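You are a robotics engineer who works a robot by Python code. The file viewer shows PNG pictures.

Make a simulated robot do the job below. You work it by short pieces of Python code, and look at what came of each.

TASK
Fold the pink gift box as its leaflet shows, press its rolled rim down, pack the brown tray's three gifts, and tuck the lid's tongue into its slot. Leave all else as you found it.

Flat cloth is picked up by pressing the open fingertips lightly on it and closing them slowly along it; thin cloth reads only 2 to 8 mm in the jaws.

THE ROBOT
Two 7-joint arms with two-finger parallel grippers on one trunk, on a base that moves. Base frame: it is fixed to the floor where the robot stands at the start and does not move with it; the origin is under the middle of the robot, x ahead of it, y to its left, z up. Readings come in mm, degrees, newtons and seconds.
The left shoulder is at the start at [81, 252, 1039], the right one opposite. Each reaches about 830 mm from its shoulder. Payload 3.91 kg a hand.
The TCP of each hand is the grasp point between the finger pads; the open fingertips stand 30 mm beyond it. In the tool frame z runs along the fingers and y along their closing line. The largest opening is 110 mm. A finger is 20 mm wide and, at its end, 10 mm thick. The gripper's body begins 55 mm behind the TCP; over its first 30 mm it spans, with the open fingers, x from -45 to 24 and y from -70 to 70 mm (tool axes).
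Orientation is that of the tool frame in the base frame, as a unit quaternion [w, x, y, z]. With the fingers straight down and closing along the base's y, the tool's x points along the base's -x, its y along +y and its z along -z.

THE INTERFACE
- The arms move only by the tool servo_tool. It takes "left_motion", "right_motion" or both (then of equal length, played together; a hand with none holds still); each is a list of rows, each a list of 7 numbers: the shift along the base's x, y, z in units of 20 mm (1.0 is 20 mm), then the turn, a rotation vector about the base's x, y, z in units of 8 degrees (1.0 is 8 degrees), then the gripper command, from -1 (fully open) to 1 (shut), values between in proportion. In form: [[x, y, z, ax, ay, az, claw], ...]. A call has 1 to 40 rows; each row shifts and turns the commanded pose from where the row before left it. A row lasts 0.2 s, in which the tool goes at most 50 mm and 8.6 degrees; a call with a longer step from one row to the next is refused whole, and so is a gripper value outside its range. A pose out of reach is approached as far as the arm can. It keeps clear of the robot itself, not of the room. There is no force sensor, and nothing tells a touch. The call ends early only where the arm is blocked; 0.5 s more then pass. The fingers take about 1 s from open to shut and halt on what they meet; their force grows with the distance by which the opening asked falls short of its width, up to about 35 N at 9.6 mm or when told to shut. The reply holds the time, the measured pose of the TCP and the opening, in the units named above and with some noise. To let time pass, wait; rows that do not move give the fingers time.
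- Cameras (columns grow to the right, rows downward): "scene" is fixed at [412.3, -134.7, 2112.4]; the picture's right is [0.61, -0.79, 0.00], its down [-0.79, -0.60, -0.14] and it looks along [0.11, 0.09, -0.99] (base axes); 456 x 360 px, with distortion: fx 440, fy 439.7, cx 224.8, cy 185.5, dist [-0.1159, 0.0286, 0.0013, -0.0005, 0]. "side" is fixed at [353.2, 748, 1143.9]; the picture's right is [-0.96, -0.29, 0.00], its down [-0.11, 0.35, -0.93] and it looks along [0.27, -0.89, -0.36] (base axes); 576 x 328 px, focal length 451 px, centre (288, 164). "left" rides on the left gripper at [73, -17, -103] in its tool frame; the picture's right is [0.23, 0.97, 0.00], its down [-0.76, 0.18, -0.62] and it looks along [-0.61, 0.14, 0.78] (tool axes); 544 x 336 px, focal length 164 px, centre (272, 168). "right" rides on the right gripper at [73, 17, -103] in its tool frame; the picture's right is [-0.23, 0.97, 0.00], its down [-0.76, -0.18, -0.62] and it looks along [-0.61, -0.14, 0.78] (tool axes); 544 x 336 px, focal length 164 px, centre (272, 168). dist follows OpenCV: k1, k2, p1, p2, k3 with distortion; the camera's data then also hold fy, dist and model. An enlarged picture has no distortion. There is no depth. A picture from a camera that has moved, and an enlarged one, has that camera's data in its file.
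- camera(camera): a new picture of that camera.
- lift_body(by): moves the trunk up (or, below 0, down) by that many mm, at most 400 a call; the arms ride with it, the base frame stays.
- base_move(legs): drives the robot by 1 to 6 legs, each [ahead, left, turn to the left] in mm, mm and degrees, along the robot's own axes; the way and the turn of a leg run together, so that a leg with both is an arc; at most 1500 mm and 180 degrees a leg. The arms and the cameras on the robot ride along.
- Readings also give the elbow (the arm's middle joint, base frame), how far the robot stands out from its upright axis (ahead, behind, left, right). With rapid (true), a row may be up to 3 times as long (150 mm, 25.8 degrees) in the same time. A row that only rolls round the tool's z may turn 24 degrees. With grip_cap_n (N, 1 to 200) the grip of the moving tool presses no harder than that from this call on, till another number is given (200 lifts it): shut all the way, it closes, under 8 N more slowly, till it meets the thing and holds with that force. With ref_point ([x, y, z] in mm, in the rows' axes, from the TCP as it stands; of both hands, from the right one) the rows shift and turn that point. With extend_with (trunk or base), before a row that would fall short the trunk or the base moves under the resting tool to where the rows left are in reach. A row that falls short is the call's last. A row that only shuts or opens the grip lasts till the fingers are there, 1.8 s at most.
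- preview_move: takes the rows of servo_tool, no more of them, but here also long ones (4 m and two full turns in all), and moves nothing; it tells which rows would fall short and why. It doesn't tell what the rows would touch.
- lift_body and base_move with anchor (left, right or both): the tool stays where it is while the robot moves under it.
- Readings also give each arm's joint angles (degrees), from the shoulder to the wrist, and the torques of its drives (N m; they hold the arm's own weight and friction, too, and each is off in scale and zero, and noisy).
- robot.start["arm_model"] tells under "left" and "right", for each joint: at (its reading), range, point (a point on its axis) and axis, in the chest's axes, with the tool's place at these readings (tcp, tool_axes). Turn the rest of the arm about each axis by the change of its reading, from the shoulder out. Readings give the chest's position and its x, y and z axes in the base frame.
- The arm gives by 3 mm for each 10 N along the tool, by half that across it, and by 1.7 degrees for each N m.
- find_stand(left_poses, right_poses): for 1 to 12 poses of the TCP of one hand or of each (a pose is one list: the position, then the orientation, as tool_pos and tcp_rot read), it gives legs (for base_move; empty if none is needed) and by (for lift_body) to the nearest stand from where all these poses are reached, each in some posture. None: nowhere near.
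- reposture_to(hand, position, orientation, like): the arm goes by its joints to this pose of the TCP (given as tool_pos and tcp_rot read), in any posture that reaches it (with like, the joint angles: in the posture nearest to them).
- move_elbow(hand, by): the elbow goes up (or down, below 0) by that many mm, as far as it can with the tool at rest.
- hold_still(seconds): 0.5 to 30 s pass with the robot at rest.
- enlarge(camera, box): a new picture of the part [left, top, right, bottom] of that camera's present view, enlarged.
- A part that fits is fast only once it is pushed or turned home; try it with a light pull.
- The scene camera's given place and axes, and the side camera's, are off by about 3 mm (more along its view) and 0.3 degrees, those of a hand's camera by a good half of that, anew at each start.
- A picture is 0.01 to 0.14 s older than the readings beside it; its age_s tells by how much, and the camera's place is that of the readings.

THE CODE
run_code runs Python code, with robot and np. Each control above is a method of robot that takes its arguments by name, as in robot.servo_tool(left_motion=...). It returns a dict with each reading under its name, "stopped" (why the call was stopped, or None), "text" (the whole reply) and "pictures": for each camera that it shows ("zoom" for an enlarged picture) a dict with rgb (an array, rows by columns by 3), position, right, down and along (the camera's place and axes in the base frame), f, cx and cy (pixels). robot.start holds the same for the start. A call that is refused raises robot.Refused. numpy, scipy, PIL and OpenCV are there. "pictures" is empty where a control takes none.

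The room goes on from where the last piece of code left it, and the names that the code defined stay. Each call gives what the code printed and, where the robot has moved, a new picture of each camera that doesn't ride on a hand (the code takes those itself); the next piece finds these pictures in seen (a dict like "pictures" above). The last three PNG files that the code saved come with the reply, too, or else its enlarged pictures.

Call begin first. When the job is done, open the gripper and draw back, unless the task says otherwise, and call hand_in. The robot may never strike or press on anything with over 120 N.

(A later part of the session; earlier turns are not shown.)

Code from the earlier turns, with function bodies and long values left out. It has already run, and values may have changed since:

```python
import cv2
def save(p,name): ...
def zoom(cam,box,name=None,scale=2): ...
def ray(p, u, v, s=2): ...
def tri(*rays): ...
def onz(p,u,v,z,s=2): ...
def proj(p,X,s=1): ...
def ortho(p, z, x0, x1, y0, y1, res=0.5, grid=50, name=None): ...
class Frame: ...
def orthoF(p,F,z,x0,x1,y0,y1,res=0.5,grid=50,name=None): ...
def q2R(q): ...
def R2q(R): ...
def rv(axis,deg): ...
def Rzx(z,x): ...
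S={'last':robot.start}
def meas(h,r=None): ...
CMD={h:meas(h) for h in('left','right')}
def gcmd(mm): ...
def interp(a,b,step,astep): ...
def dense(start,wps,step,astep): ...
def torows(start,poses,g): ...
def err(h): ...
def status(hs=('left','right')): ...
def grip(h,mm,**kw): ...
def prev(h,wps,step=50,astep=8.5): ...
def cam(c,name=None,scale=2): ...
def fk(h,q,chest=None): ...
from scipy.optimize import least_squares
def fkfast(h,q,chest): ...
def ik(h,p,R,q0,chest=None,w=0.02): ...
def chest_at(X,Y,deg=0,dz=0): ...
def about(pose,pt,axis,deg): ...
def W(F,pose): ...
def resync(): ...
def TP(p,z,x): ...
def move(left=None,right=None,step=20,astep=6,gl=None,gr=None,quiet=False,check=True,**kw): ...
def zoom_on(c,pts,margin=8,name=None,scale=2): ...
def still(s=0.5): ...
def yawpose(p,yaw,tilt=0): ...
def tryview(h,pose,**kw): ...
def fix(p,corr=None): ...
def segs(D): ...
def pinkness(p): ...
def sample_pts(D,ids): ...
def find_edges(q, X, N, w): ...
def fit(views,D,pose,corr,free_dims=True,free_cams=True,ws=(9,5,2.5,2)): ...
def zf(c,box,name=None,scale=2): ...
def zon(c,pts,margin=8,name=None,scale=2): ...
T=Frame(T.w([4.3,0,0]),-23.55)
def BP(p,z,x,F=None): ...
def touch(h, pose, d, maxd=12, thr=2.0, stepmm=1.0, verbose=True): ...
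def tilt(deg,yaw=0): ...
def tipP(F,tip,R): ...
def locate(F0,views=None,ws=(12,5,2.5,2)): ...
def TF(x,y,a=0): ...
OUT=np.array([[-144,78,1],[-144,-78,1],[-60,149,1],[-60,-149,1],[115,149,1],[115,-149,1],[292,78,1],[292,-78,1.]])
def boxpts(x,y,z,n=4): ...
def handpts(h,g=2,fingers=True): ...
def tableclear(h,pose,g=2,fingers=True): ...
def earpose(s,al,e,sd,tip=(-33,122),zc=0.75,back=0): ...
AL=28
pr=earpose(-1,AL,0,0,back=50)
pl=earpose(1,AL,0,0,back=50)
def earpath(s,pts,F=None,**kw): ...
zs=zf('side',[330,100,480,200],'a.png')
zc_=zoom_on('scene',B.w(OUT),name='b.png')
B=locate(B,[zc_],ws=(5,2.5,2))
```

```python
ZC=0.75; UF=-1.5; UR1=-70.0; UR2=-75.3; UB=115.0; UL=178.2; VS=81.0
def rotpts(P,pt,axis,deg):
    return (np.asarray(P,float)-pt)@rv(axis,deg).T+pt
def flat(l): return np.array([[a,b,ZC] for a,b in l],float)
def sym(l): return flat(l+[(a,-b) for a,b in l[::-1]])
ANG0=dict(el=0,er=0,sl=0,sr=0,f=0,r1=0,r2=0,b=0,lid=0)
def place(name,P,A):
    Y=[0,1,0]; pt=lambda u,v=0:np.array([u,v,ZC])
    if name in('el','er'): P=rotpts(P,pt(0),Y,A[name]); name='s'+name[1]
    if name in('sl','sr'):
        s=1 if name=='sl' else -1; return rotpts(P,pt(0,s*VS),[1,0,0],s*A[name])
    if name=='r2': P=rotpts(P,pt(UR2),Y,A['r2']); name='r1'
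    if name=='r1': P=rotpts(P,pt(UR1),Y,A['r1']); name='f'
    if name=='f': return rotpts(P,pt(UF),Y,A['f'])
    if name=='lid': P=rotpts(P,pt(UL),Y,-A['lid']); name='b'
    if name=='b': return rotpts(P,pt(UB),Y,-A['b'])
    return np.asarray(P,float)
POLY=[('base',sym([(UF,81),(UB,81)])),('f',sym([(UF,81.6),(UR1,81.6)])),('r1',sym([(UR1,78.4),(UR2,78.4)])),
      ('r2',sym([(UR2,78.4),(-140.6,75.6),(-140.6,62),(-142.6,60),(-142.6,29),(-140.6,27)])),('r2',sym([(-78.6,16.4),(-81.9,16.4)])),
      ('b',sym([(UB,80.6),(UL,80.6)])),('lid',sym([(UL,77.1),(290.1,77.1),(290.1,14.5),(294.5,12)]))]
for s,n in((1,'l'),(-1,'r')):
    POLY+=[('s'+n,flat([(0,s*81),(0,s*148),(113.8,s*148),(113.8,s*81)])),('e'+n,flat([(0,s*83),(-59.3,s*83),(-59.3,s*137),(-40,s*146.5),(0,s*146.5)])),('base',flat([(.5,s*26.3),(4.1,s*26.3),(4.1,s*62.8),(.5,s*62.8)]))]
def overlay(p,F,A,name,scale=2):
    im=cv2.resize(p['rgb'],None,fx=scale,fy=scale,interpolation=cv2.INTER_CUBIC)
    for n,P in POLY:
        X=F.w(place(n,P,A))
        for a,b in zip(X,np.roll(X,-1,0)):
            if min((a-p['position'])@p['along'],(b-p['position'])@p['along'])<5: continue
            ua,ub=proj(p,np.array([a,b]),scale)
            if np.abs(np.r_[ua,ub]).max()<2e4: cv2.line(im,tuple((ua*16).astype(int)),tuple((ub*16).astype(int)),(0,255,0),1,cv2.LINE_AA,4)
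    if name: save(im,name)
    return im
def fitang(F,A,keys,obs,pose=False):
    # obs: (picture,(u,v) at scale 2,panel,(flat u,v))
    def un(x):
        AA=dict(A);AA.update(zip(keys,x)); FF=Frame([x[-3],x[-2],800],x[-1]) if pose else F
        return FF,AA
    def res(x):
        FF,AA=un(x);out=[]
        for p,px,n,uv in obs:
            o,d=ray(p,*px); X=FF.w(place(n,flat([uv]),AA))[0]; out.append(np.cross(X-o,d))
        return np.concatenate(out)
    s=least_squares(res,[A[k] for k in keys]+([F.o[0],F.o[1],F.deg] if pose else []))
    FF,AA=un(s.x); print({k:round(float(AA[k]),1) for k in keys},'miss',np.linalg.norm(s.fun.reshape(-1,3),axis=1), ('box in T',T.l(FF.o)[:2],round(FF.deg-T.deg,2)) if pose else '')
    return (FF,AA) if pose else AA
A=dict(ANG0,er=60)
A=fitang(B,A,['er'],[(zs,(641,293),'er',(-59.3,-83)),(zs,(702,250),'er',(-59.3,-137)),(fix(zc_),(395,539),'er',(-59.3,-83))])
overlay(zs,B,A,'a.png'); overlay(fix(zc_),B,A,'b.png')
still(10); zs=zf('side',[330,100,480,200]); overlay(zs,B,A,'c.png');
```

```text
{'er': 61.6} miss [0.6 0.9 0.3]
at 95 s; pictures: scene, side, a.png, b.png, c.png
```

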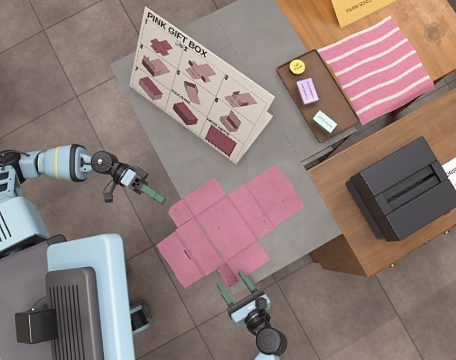

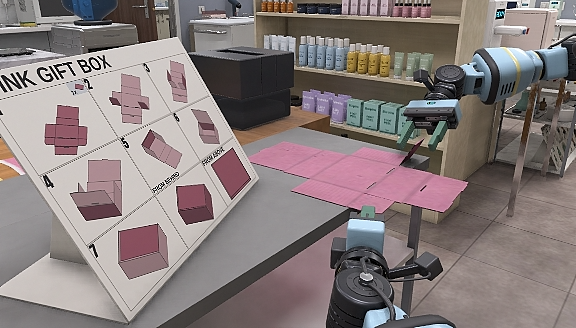

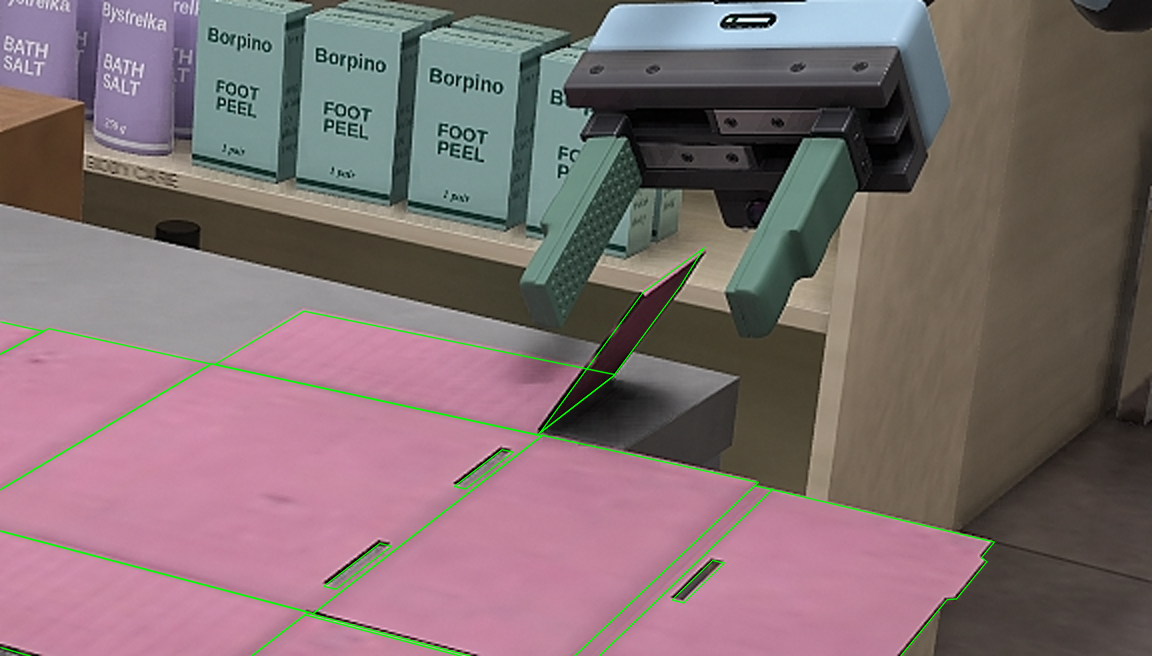

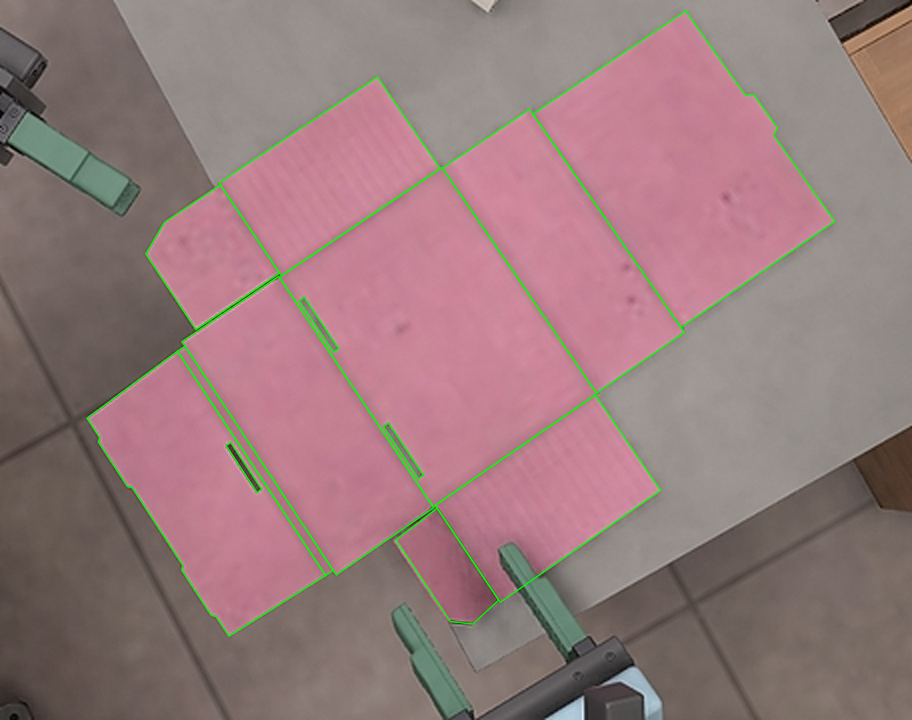

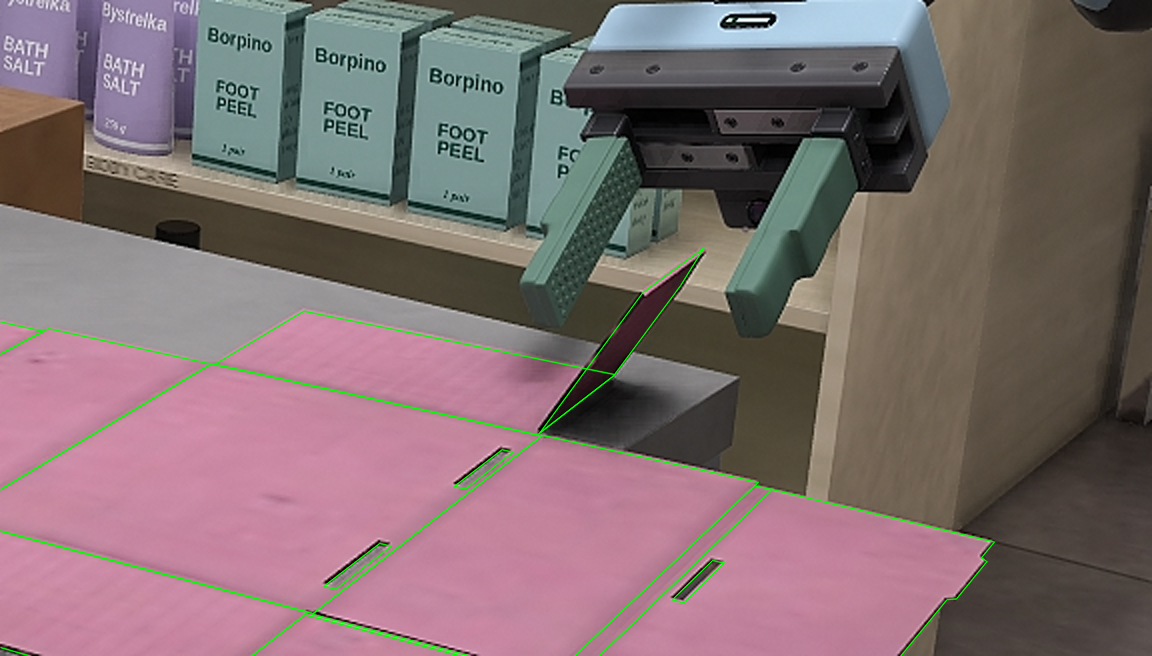

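```python
print([(e,sd,round(tableclear('left',W(B,earpose(1,AL,e,sd))))) for e,sd in[(0,0),(90,0),(110,0),(120,0),(126,0),(126,8)]])
move(left=earpath(1,[(0,0)],zc=1.5,back=45)+earpath(1,[(0,0)],zc=1.5),step=10)
grip('left',8); grip('left',0)
move(left=earpath(1,[(e,0) for e in range(6,97,6)]+[(102,2),(108,4),(114,6),(120,8),(126,8)],zc=1.5))
zs=zf('side',[250,100,480,230],'a.png'); zr=fix(cam('right')|{'cam':'right'}); overlay(zr,B,dict(A,el=126,sl=8),'b.png')
move(left=earpath(1,[(120,7),(114,6),(108,4),(102,2),(96,0),(90,0)],zc=1.5))
grip('left',12); grip('left',50)
zc_=zoom_on('scene',B.w(OUT)); B=locate(B,[zc_],ws=(8,4,2.5,2)); A['el']=90; overlay(fix(zc_),B,A,'c.png');
```

```text
[(0, 0, 18), (90, 0, 25), (110, 0, 20), (120, 0, 12), (126, 0, 3), (126, 8, 20)]
left T-pos [-42.1 140.8   1.9] err(T) [ 1.  -0.2  0.4] rot [-0.1  0.  -0. ] open 29.7 q [  31.   42.  -21.  122.  -73.   22. -157.]
left opening 7.2
left opening 1.2
left T-pos [ 32.  141.7  48.2] err(T) [ 0.1 -0.2 -0.4] rot [-0.1  0.1  0. ] open 1.2 q [ 85.  39. -45.  88. -65.  81. -25.]
left T-pos [  2.6 144.1  48.1] err(T) [-1.2 -1.1 -0.5] rot [ 0.1 -0.2  0.1] open 1.2 q [ 72.  47. -37. 108. -75.  62. -49.]
left opening 12.0
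left opening 50.4
[('scene', 122, 0.19)]
box in T [16.8 -4. ] angle 5.28
at 107 s; pictures: scene, side, a.png, b.png, c.png
```

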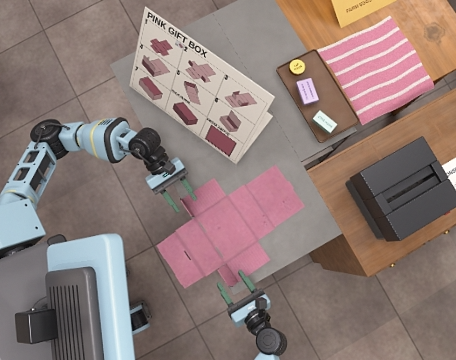

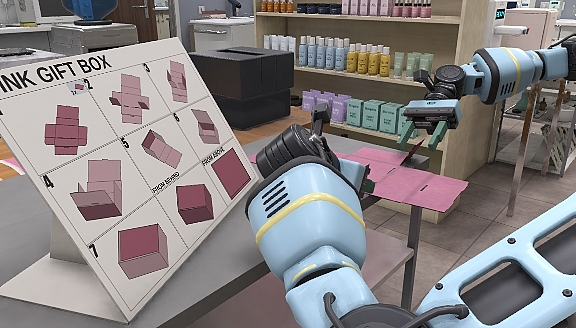

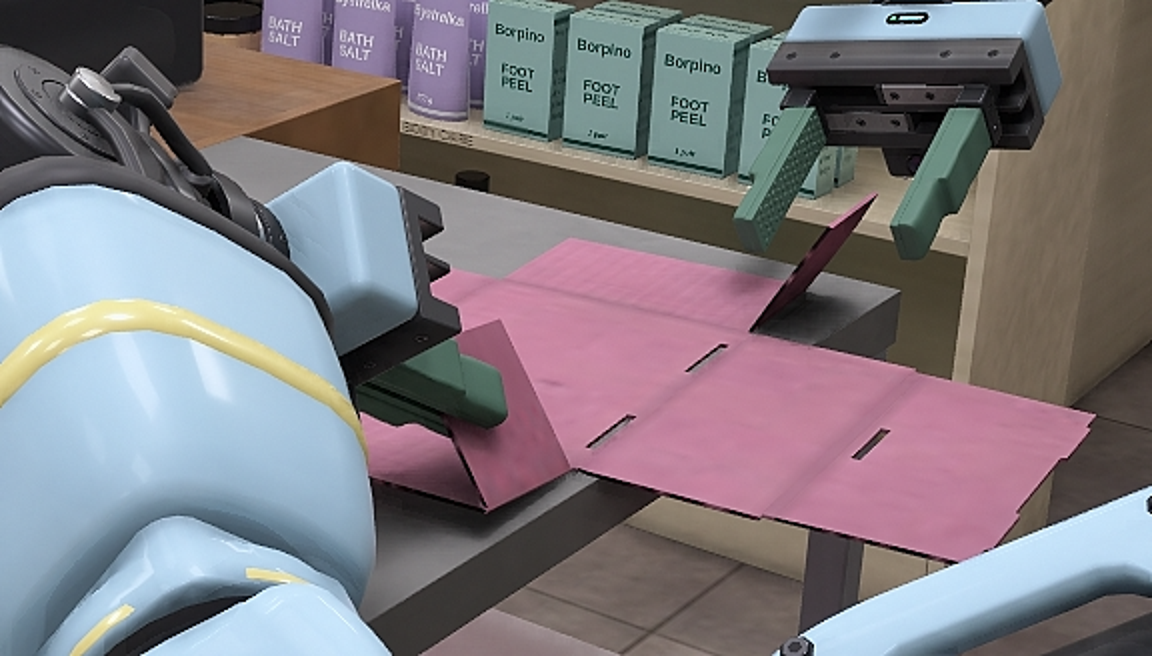

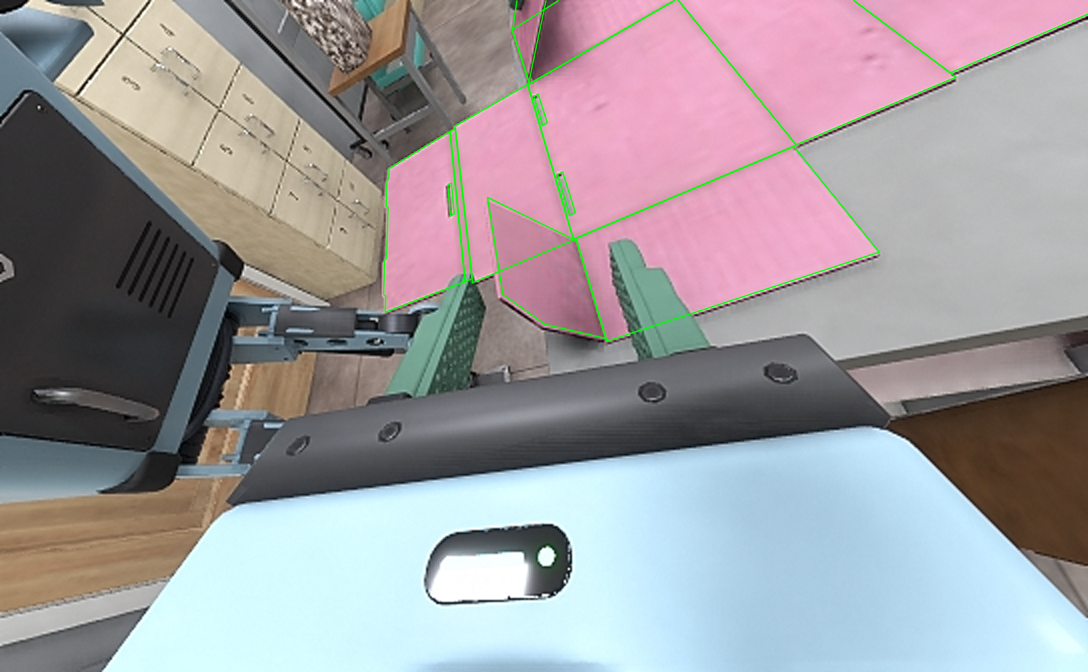

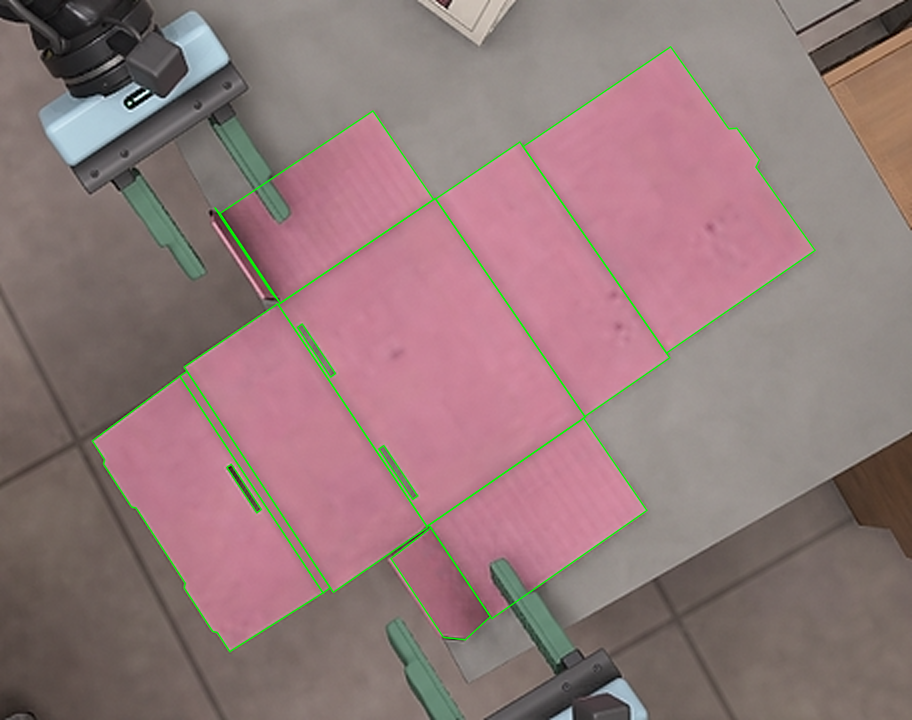

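```python
A=fitang(B,A,['el'],[(fix(zc_),(264,299),'el',(-59.3,83)),(fix(zc_),(211,220),'el',(-59.3,137))])
def plan(h,poses,q=None):
    q=np.array(q if q is not None else S['last'][h+'_joint angles'])
    for lab,p in poses:
        q,er,pts=ik(h,*p,q); print(h,lab,q.round(0),round(er,1),'elbow',T.l(pts[3]).round(0),'wrist',T.l(pts[5]).round(0))
seq=[(80,0),(70,30),(45,60),(15,85),(10,105),(10,130),(10,88),(60,88),(90,88),(128,88)]
for h,s in(('left',1),('right',-1)):
    plan(h,[(x,W(B,earpose(s,AL,*x))) for x in seq])
    prev(h,earpath(s,seq),step=60,astep=15)
```

```text
{'el': 84.6} miss [0.7 1.5] 
left (80, 0) [ 69.  50. -36. 113. -79.  57. -54.] 0.0 elbow [-272.  492.   60.] wrist [-36. 309. 135.]
left (70, 30) [  99.   46.  -60.  119. -100.   73.  -32.] 0.0 elbow [-191.  472.  141.] wrist [-50. 211. 229.]
left (45, 60) [ 123.   33.  -86.  122. -108.   86.  -36.] 0.0 elbow [-128.  407.  233.] wrist [-90. 102. 253.]
left (15, 85) [ 132.   24.  -97.  122. -111.   92.  -60.] 0.0 elbow [-109.  356.  275.] wrist [-120.   50.  238.]
left (10, 105) [ 139.    9. -107.  112. -103.   97.  -67.] 0.0 elbow [-100.  275.  315.] wrist [-117.  -19.  222.]
left (10, 130) [ 141.  -10. -118.   94.  -93.  107.  -77.] 0.0 elbow [-111.  165.  316.] wrist [-109. -104.  166.]
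left (10, 88) [ 139.   22. -104.  122. -109.   86.  -62.] 0.0 elbow [-113.  349.  308.] wrist [-123.   49.  237.]
left (60, 88) [ 138.    6. -105.   96.  -90.   99.  -28.] 0.0 elbow [-98. 258. 309.] wrist [-48. -39. 240.]
left (90, 88) [ 137.    1. -107.   77.  -79.  103.  -12.] 0.0 elbow [-96. 228. 300.] wrist [ 21. -51. 241.]
left (128, 88) [ 133.   -0. -107.   58.  -67.  107.    9.] 0.0 elbow [-94. 221. 281.] wrist [102. -14. 240.]
left 26 rows: every row is in reach
right (80, 0) [ 85.  50. -53.  99. 119. -61. 107.] 0.0 elbow [-232. -493.  101.] wrist [  22. -321.  135.]
right (70, 30) [104.  46. -66. 110.  91. -71. 129.] 0.0 elbow [-183. -474.  162.] wrist [  -9. -228.  229.]
right (45, 60) [116.  36. -78. 119.  71. -86. 126.] 0.0 elbow [-138. -424.  202.] wrist [ -68. -128.  253.]
right (15, 85) [123.  29. -89. 123.  63. -93. 104.] 0.0 elbow [-119. -391.  232.] wrist [-108.  -82.  238.]
right (10, 105) [ 134.   16. -101.  116.   68.  -99.  101.] 0.0 elbow [ -99. -316.  283.] wrist [-117.  -14.  222.]
right (10, 130) [ 139.   -5. -116.  103.   76. -106.   98.] 0.0 elbow [-103. -200.  310.] wrist [-125.   72.  166.]
right (10, 88) [131.  29. -97. 123.  66. -86. 102.] 0.0 elbow [-120. -388.  271.] wrist [-111.  -82.  237.]
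right (60, 88) [ 134.   10. -100.  100.   82. -101.  143.] 0.0 elbow [ -95. -284.  288.] wrist [-54.  18. 240.]
right (90, 88) [ 136.    3. -105.   81.   96. -102.  159.] 0.0 elbow [ -96. -241.  297.] wrist [ 13.  43. 241.]
right (128, 88) [ 139.   -4. -118.   57.  118. -102.  172.] 4.1 elbow [-101. -205.  304.] wrist [ 99.  22. 240.]
right 27 rows: every row is in reach
at 107 s; pictures: scene, side
```

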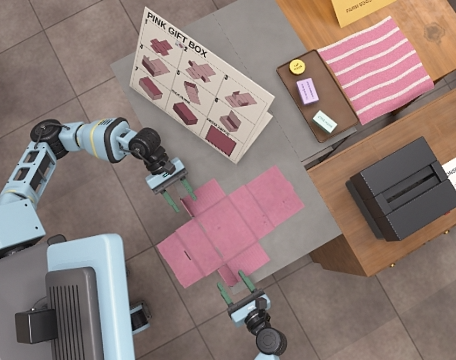

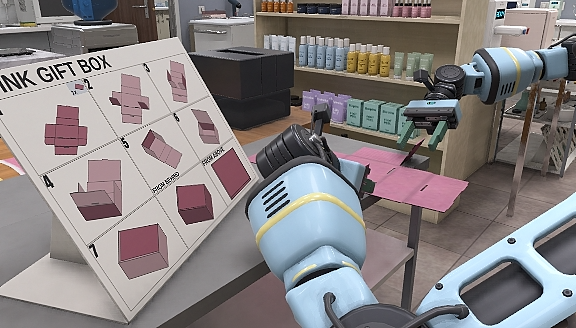

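```python
def shift_tool(h,d): 
    p,R=CMD[h]; return (p+R@np.array(d,float),R)
def holdpose(s,back=0,F=None,z=1.0): return W(F or B,earpose(s,15,0,0,tip=(-108,52),zc=z,back=back))
w1=shift_tool('right',[0,0,-55])
w2=W(B,earpose(-1,22,45,0,tip=(-70,130),back=40))
move(right=[w1,w2,holdpose(-1,back=60)],step=25,astep=8,gr=30)
move(right=[holdpose(-1)],step=12)
zf('side',[380,120,520,230],'a.png'); cam('right','b.png')
```

```text
right T-pos [-100.5 -156.3    2.2] err(T) [ 0.6 -1.8  1.2] rot [ 0.1 -0.3 -0.2] open 29.9 q [ 43.  60. -38. 118. 150. -38. -12.]
right T-pos [-90.8 -95.4   1.4] err(T) [ 0.2 -0.1  0.4] rot [ 0.  -0.2 -0.2] open 29.9 q [ 50.  51. -44. 118. 137. -31.  -1.]
at 112 s; pictures: scene, side, a.png, b.png
```

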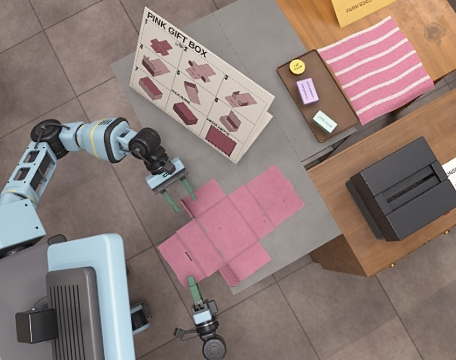

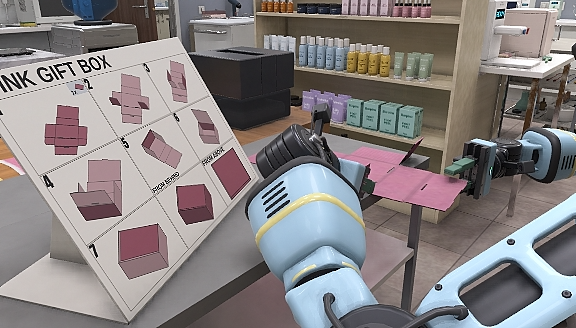

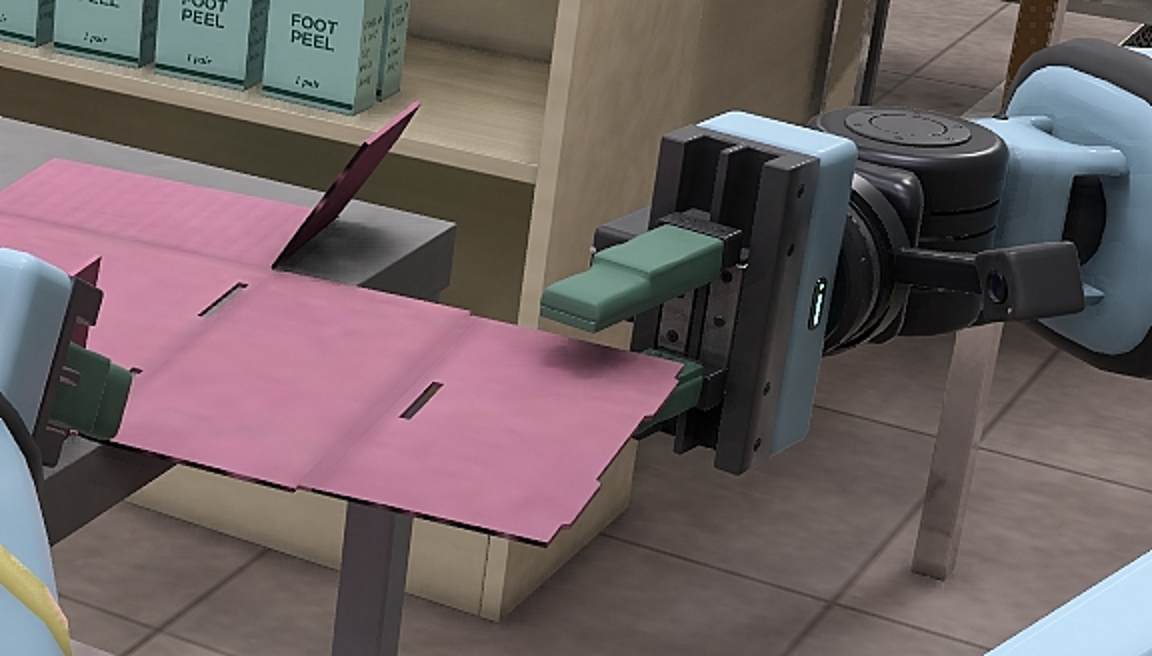

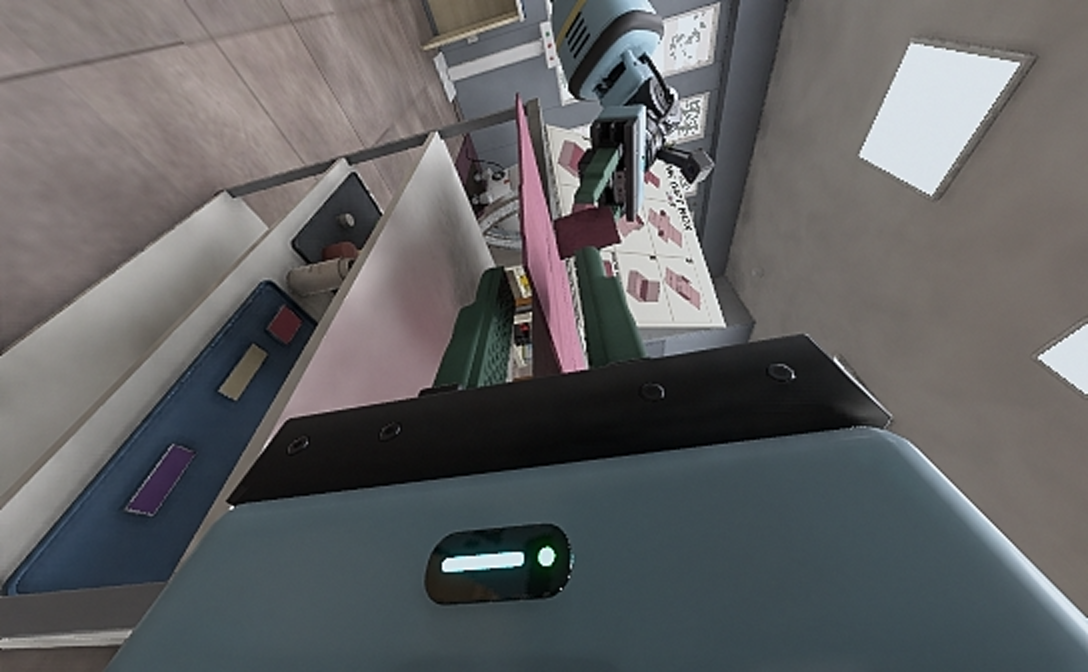

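```python
def lin(a,b,d=6):
    n=int(np.ceil(max(abs(b[0]-a[0]),abs(b[1]-a[1]))/d)); return [(a[0]+(b[0]-a[0])*i/n,a[1]+(b[1]-a[1])*i/n) for i in range(1,n+1)]
def look(names=('a.png','b.png'),Aov=None,side=[230,90,480,235],hand=None):
    global zs,zsc,zh
    zs=zf('side',side); zsc=zon('scene',B.w(OUT))
    if Aov is None:
        for p,n in zip((zs,zsc),names): save(cv2.resize(p['rgb'],None,fx=2,fy=2,interpolation=cv2.INTER_CUBIC),n)
    else: overlay(zs,B,Aov,names[0]); overlay(zsc,B,Aov,names[1])
    if hand:
        zh=fix(cam(hand,'c.png')|{'cam':hand})
        if Aov is not None: overlay(zh,B,Aov,'c.png')
move(left=earpath(1,[(85,0)],zc=1.5)); grip('left',8); grip('left',0)
move(left=earpath(1,lin((85,0),(85,85)),zc=1.5))
grip('right',8); grip('right',0,grip_cap_n=15)
look(Aov=dict(A,sl=85,el=85),hand='right')
```

```text
left T-pos [ -1.  142.5  48.6] err(T) [-0.  -1.   0.2] rot [-0.1 -0.1  0.2] open 50.4 q [ 70.  48. -37. 110. -77.  60. -52.]
left opening 8.6
left opening 0.7
left T-pos [ 9.6 36.7 73.4] err(T) [0.5 1.1 0.6] rot [ 0.3 -0.1  0.2] open 0.7 q [131.   5. -98.  83. -87. 107. -13.]
right opening 7.7
right opening 1.4
at 119 s; pictures: scene, side, a.png, b.png, c.png
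```

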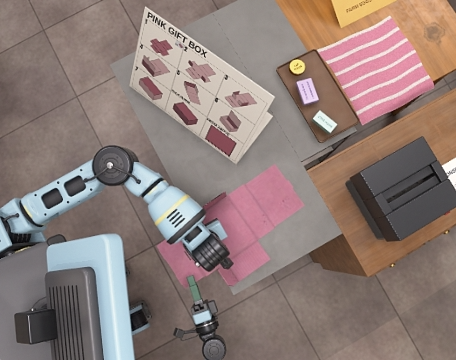

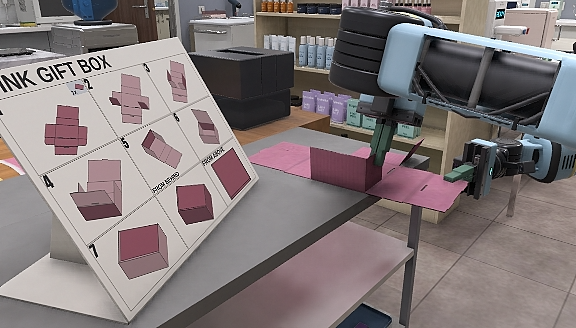

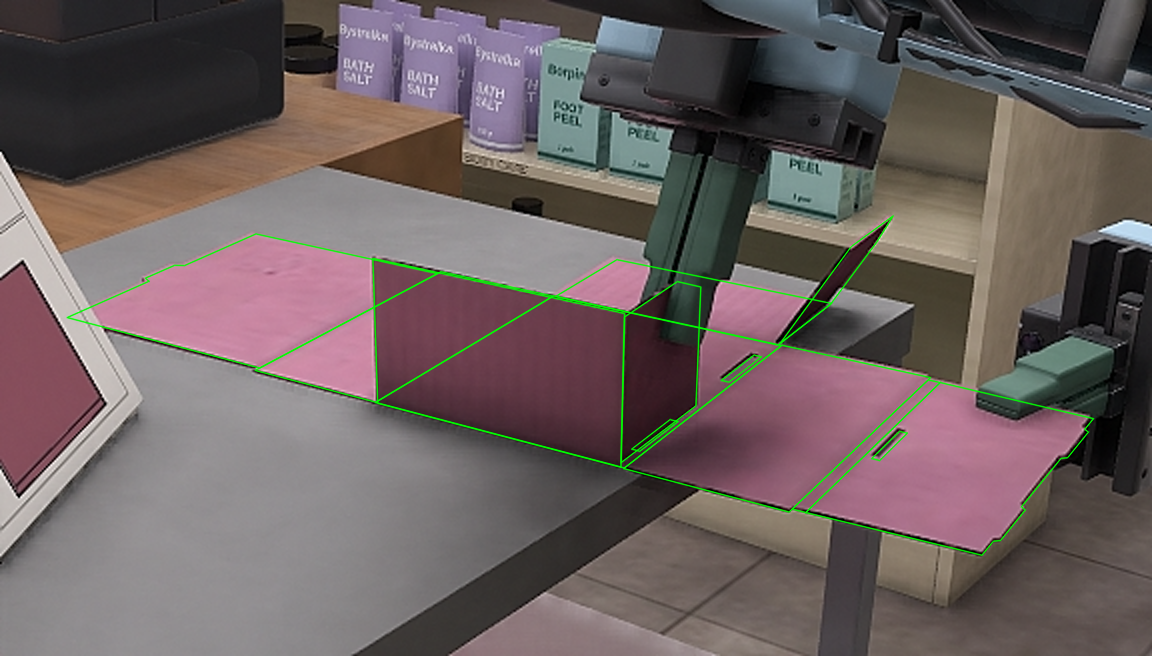

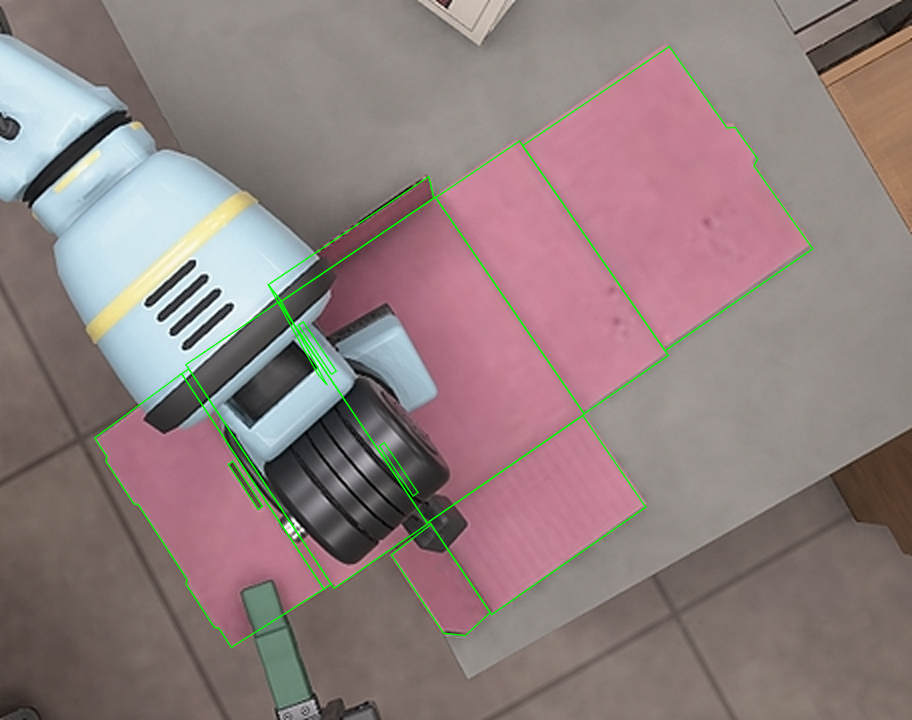

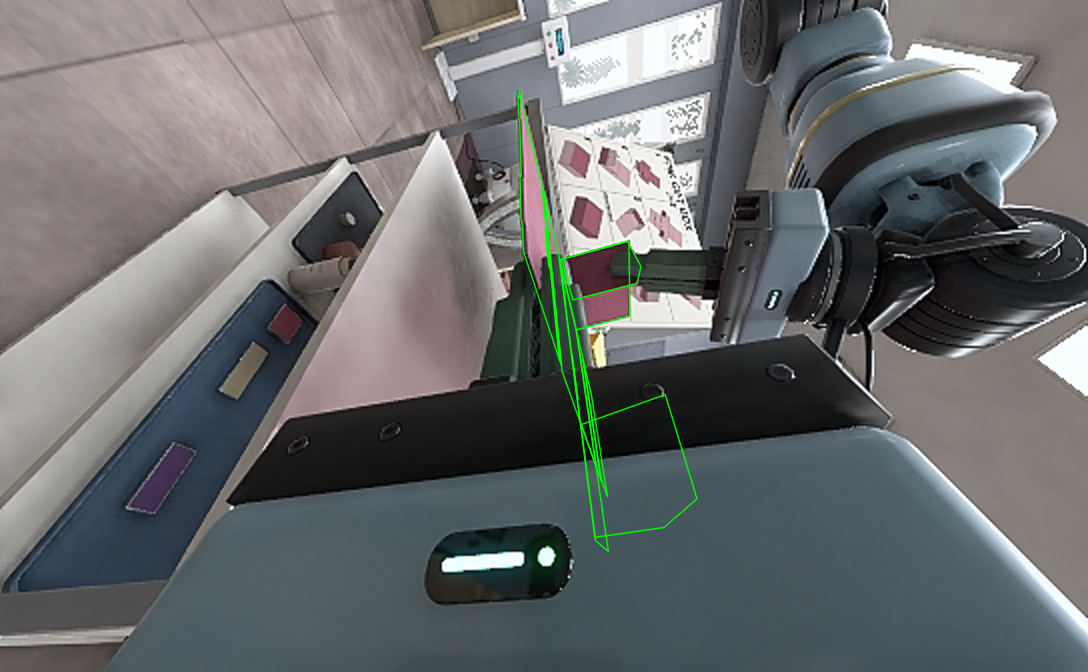

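```python
from scipy.spatial import cKDTree
def hh(pl_,pr_,gl=2,gr=2):
    a=handpts('left',gl)@pl_[1].T+pl_[0]; b=handpts('right',gr)@pr_[1].T+pr_[0]
    return cKDTree(a).query(b)[0].min()
path=lin((85,85),(3,85))+lin((3,85),(3,130),5)
print([round(hh(p,CMD['right'])) for p in earpath(1,path,zc=1.5)])
move(left=earpath(1,lin((85,85),(3,85)),zc=1.5)); status(['right'])
move(left=earpath(1,lin((3,85),(3,130),5),zc=1.5)); status(['right'])
look(Aov=dict(A,sl=130,el=3),hand='right')
```

```text
[102, 94, 90, 89, 87, 87, 91, 97, 103, 107, 114, 118, 120, 123, 113, 103, 92, 82, 71, 60, 49, 38, 27]
left T-pos [-37.3  76.   70. ] err(T) [0.4 0.3 1.1] rot [-0.1 -0.3 -0.2] open 0.7 q [ 140.   27. -107.  126. -113.   78.  -67.]
right T-pos [-92.  -95.5   2.1] err(T) [-1.  -0.2  1.1] rot [-0.1 -0.3 -0.2] open 1.4 q [ 49.  51. -44. 117. 137. -32.  -2.]
left T-pos [-32.7  27.4  52.6] err(T) [0.6 0.2 1. ] rot [ 0.1 -0.1  0.2] open 0.7 q [ 142.   -9. -118.   97.  -93.  102.  -82.]
right T-pos [-90.7 -96.4  -0.2] err(T) [ 0.3 -1.1 -1.2] rot [-0.4 -0.3 -0. ] open 1.4 q [ 49.  51. -44. 117. 137. -32.  -2.]
at 125 s; pictures: scene, side, a.png, b.png, c.png
```

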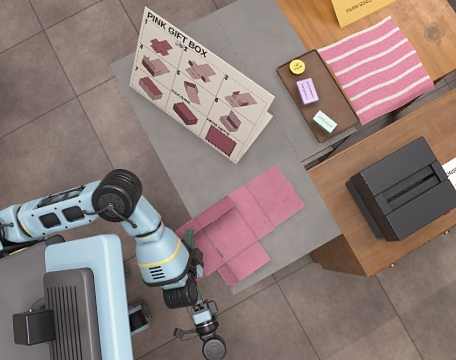

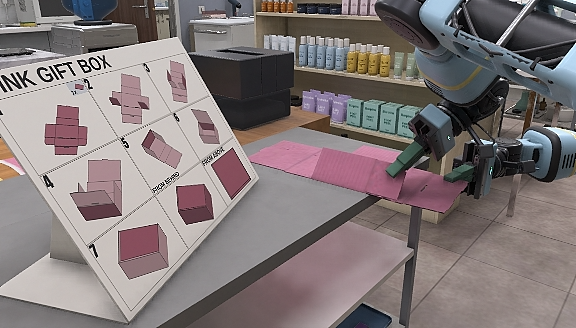

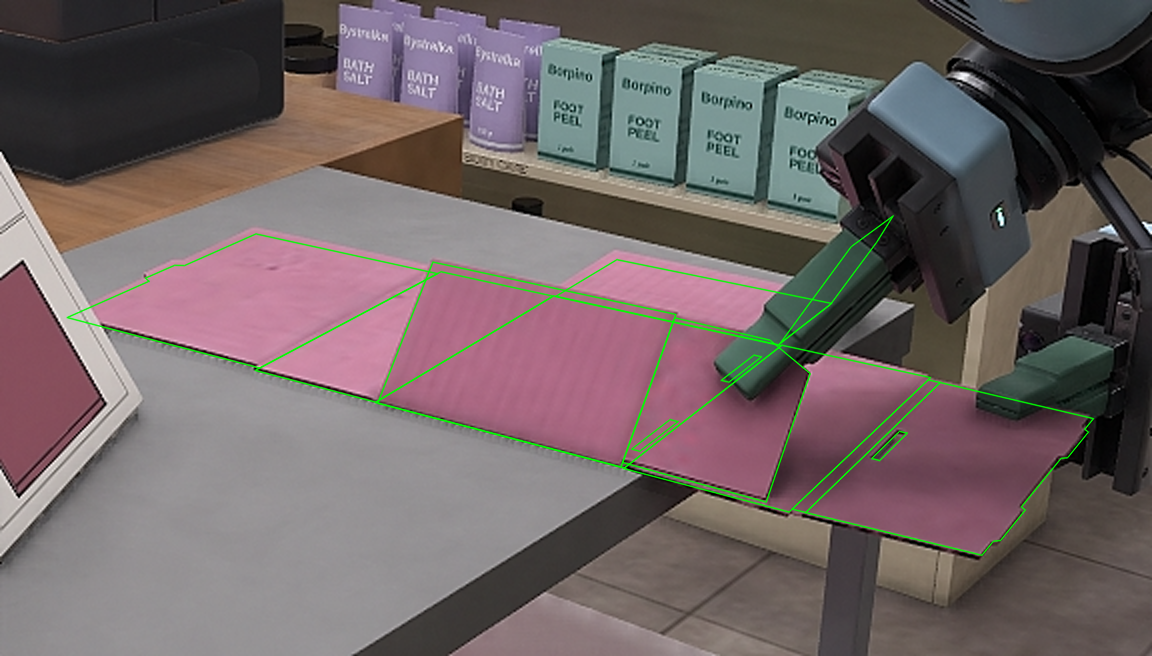

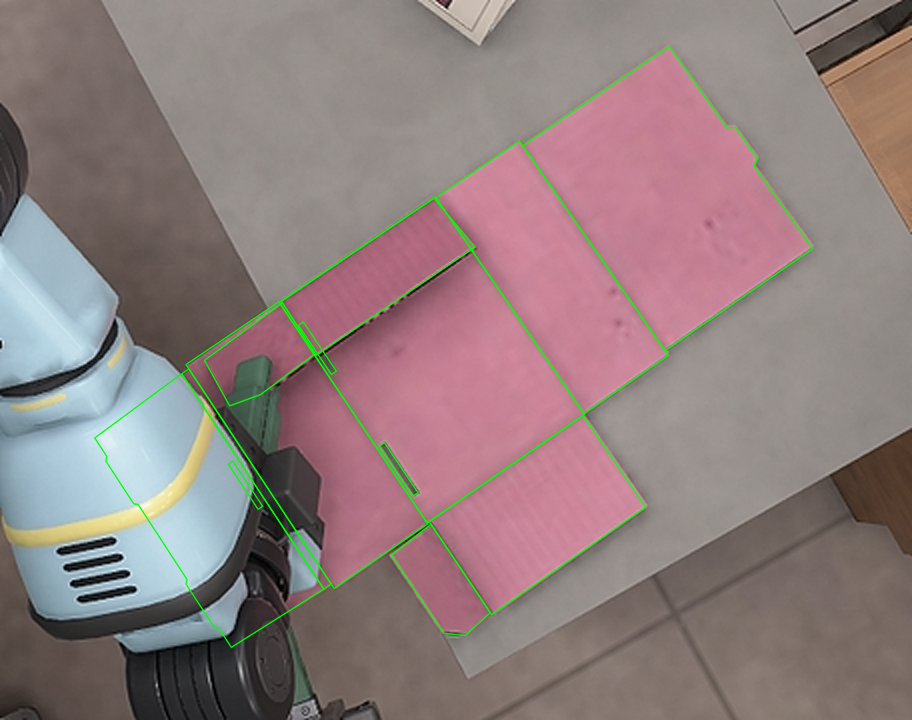

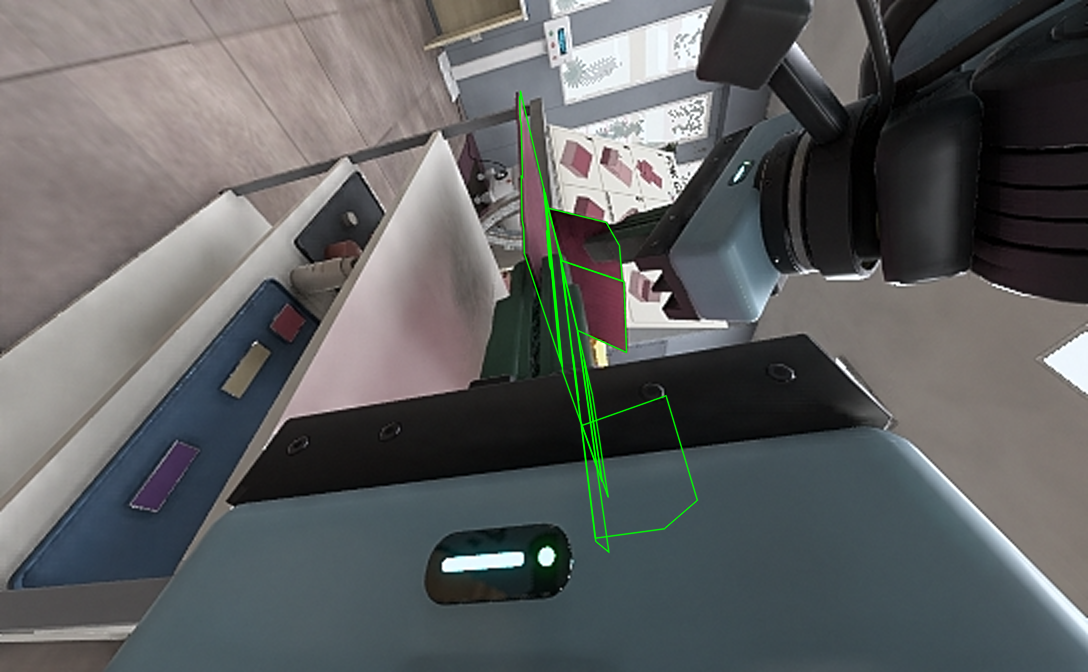

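```python
move(left=earpath(1,lin((3,130),(3,85),5),zc=1.5),quiet=True)
move(left=earpath(1,lin((3,85),(129,85)),zc=1.5)); status(['right'])
z1=zf('side',[230,90,480,235]); overlay(z1,B,dict(A,sl=85,el=129),'c.png')
move(left=earpath(1,lin((129,85),(87,87)),zc=1.5),quiet=True)
grip('left',12); grip('left',36)
move(left=[shift_tool('left',[0,0,-50])])
move(left=[W(B,earpose(1,AL,85,45,back=70))],step=25)
A.update(sl=88,el=87)
look(Aov=A)
```

```text
left T-pos [42.5 50.  74.6] err(T) [0.8 1.  2.7] rot [ 0.1 -0.2 -0.2] open 0.7 q [ 132.    2. -105.   60.  -68.  105.   10.]
right T-pos [-90.8 -96.5   0.2] err(T) [ 0.2 -1.2 -0.8] rot [-0.  -0.3 -0.1] open 1.5 q [ 49.  51. -44. 117. 137. -32.  -2.]
left opening 12.0
left opening 36.0
left T-pos [ 12.3  11.6 117.3] err(T) [ 0.6 -0.5  0.6] rot [-0.2 -0.1  0.2] open 36.0 q [ 144.   -2. -108.   75.  -73.  102.  -16.]
left T-pos [ -2.4 112.3 147.9] err(T) [-1.6  1.3 -0.6] rot [-0.3 -0.1  0.1] open 36.0 q [140.  40. -94. 108. -74.  75. -21.]
at 139 s; pictures: scene, side, c.png, a.png, b.png
```

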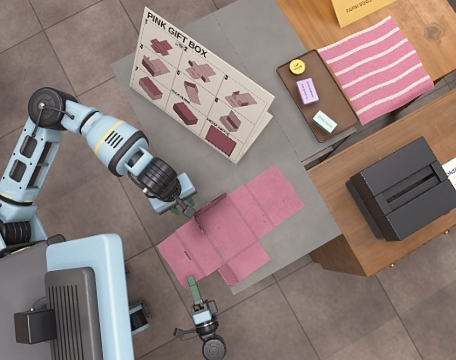

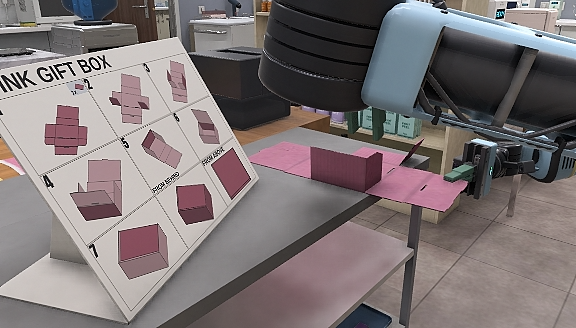

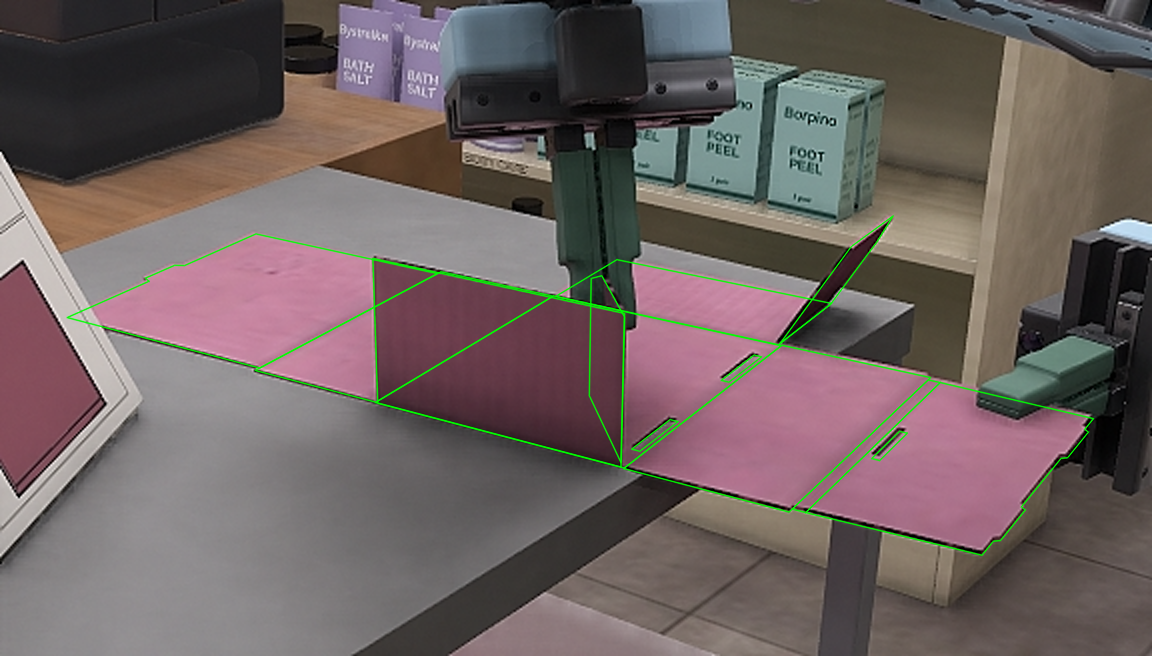

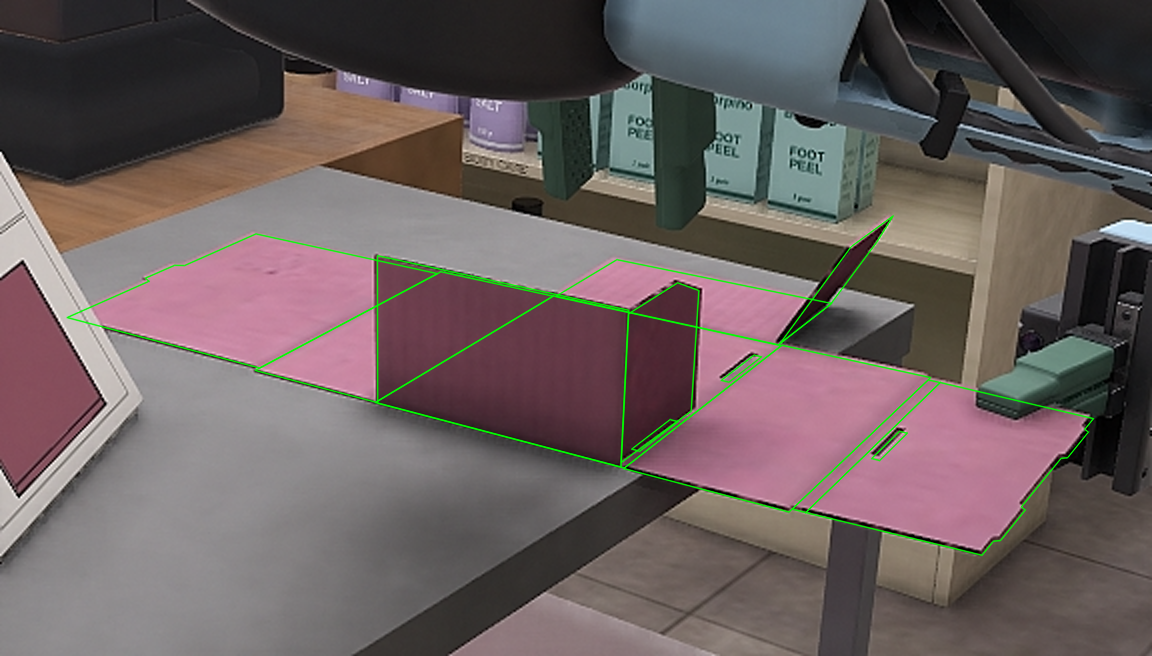

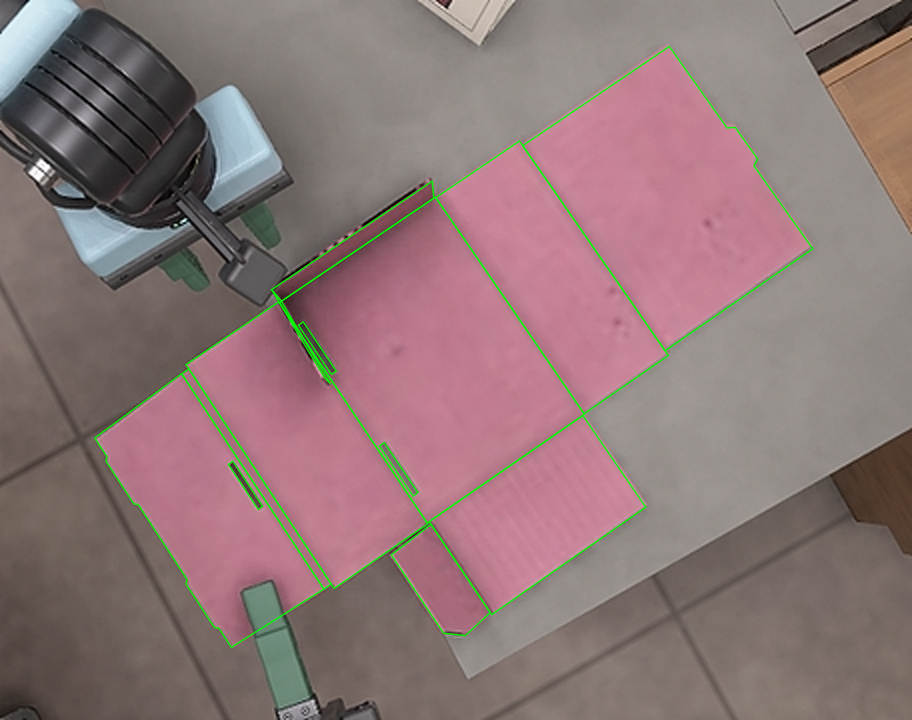

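```python
grip('right',30,grip_cap_n=200)
move(right=[holdpose(-1,back=60)],step=15,quiet=True)
move(right=[W(B,earpose(-1,22,30,0,tip=(-70,130),back=30)),W(B,earpose(-1,AL,61.6,0,back=45,zc=1.5))],step=25,astep=8,gr=36)
move(left=[W(B,earpose(1,22,50,10,tip=(-75,150),back=30)),holdpose(1,back=65)],step=25,astep=8,gl=30)
move(left=[holdpose(1)],step=12)
move(right=earpath(-1,[(61.6,0)],zc=1.5),step=12)
look(Aov=A)
```

```text
right opening 30.4
right T-pos [   3.8 -194.6   61.6] err(T) [ 2.  -0.1  0.1] rot [ 0.2 -0.   0.1] open 36.4 q [ 86.  63. -58. 108. 128. -48.  85.]
left T-pos [-129.6  127.1    0.3] err(T) [-1.2  0.2 -0.7] rot [-0.1  0.1 -0.3] open 30.0 q [  23.   49.  -21.  128.  -57.   29. -174.]
left T-pos [-106.4   66.4    2.3] err(T) [-0.5  0.5  1.3] rot [-0.2  0.5 -0.3] open 30.0 q [  34.   40.  -31.  126.  -78.   27. -155.]
right T-pos [   7.5 -153.8   44.7] err(T) [-0.7  0.1  1.8] rot [ 0.2 -0.3  0.1] open 36.4 q [ 86.  58. -61. 108. 122. -44.  89.]
at 149 s; pictures: scene, side, a.png, b.png
```

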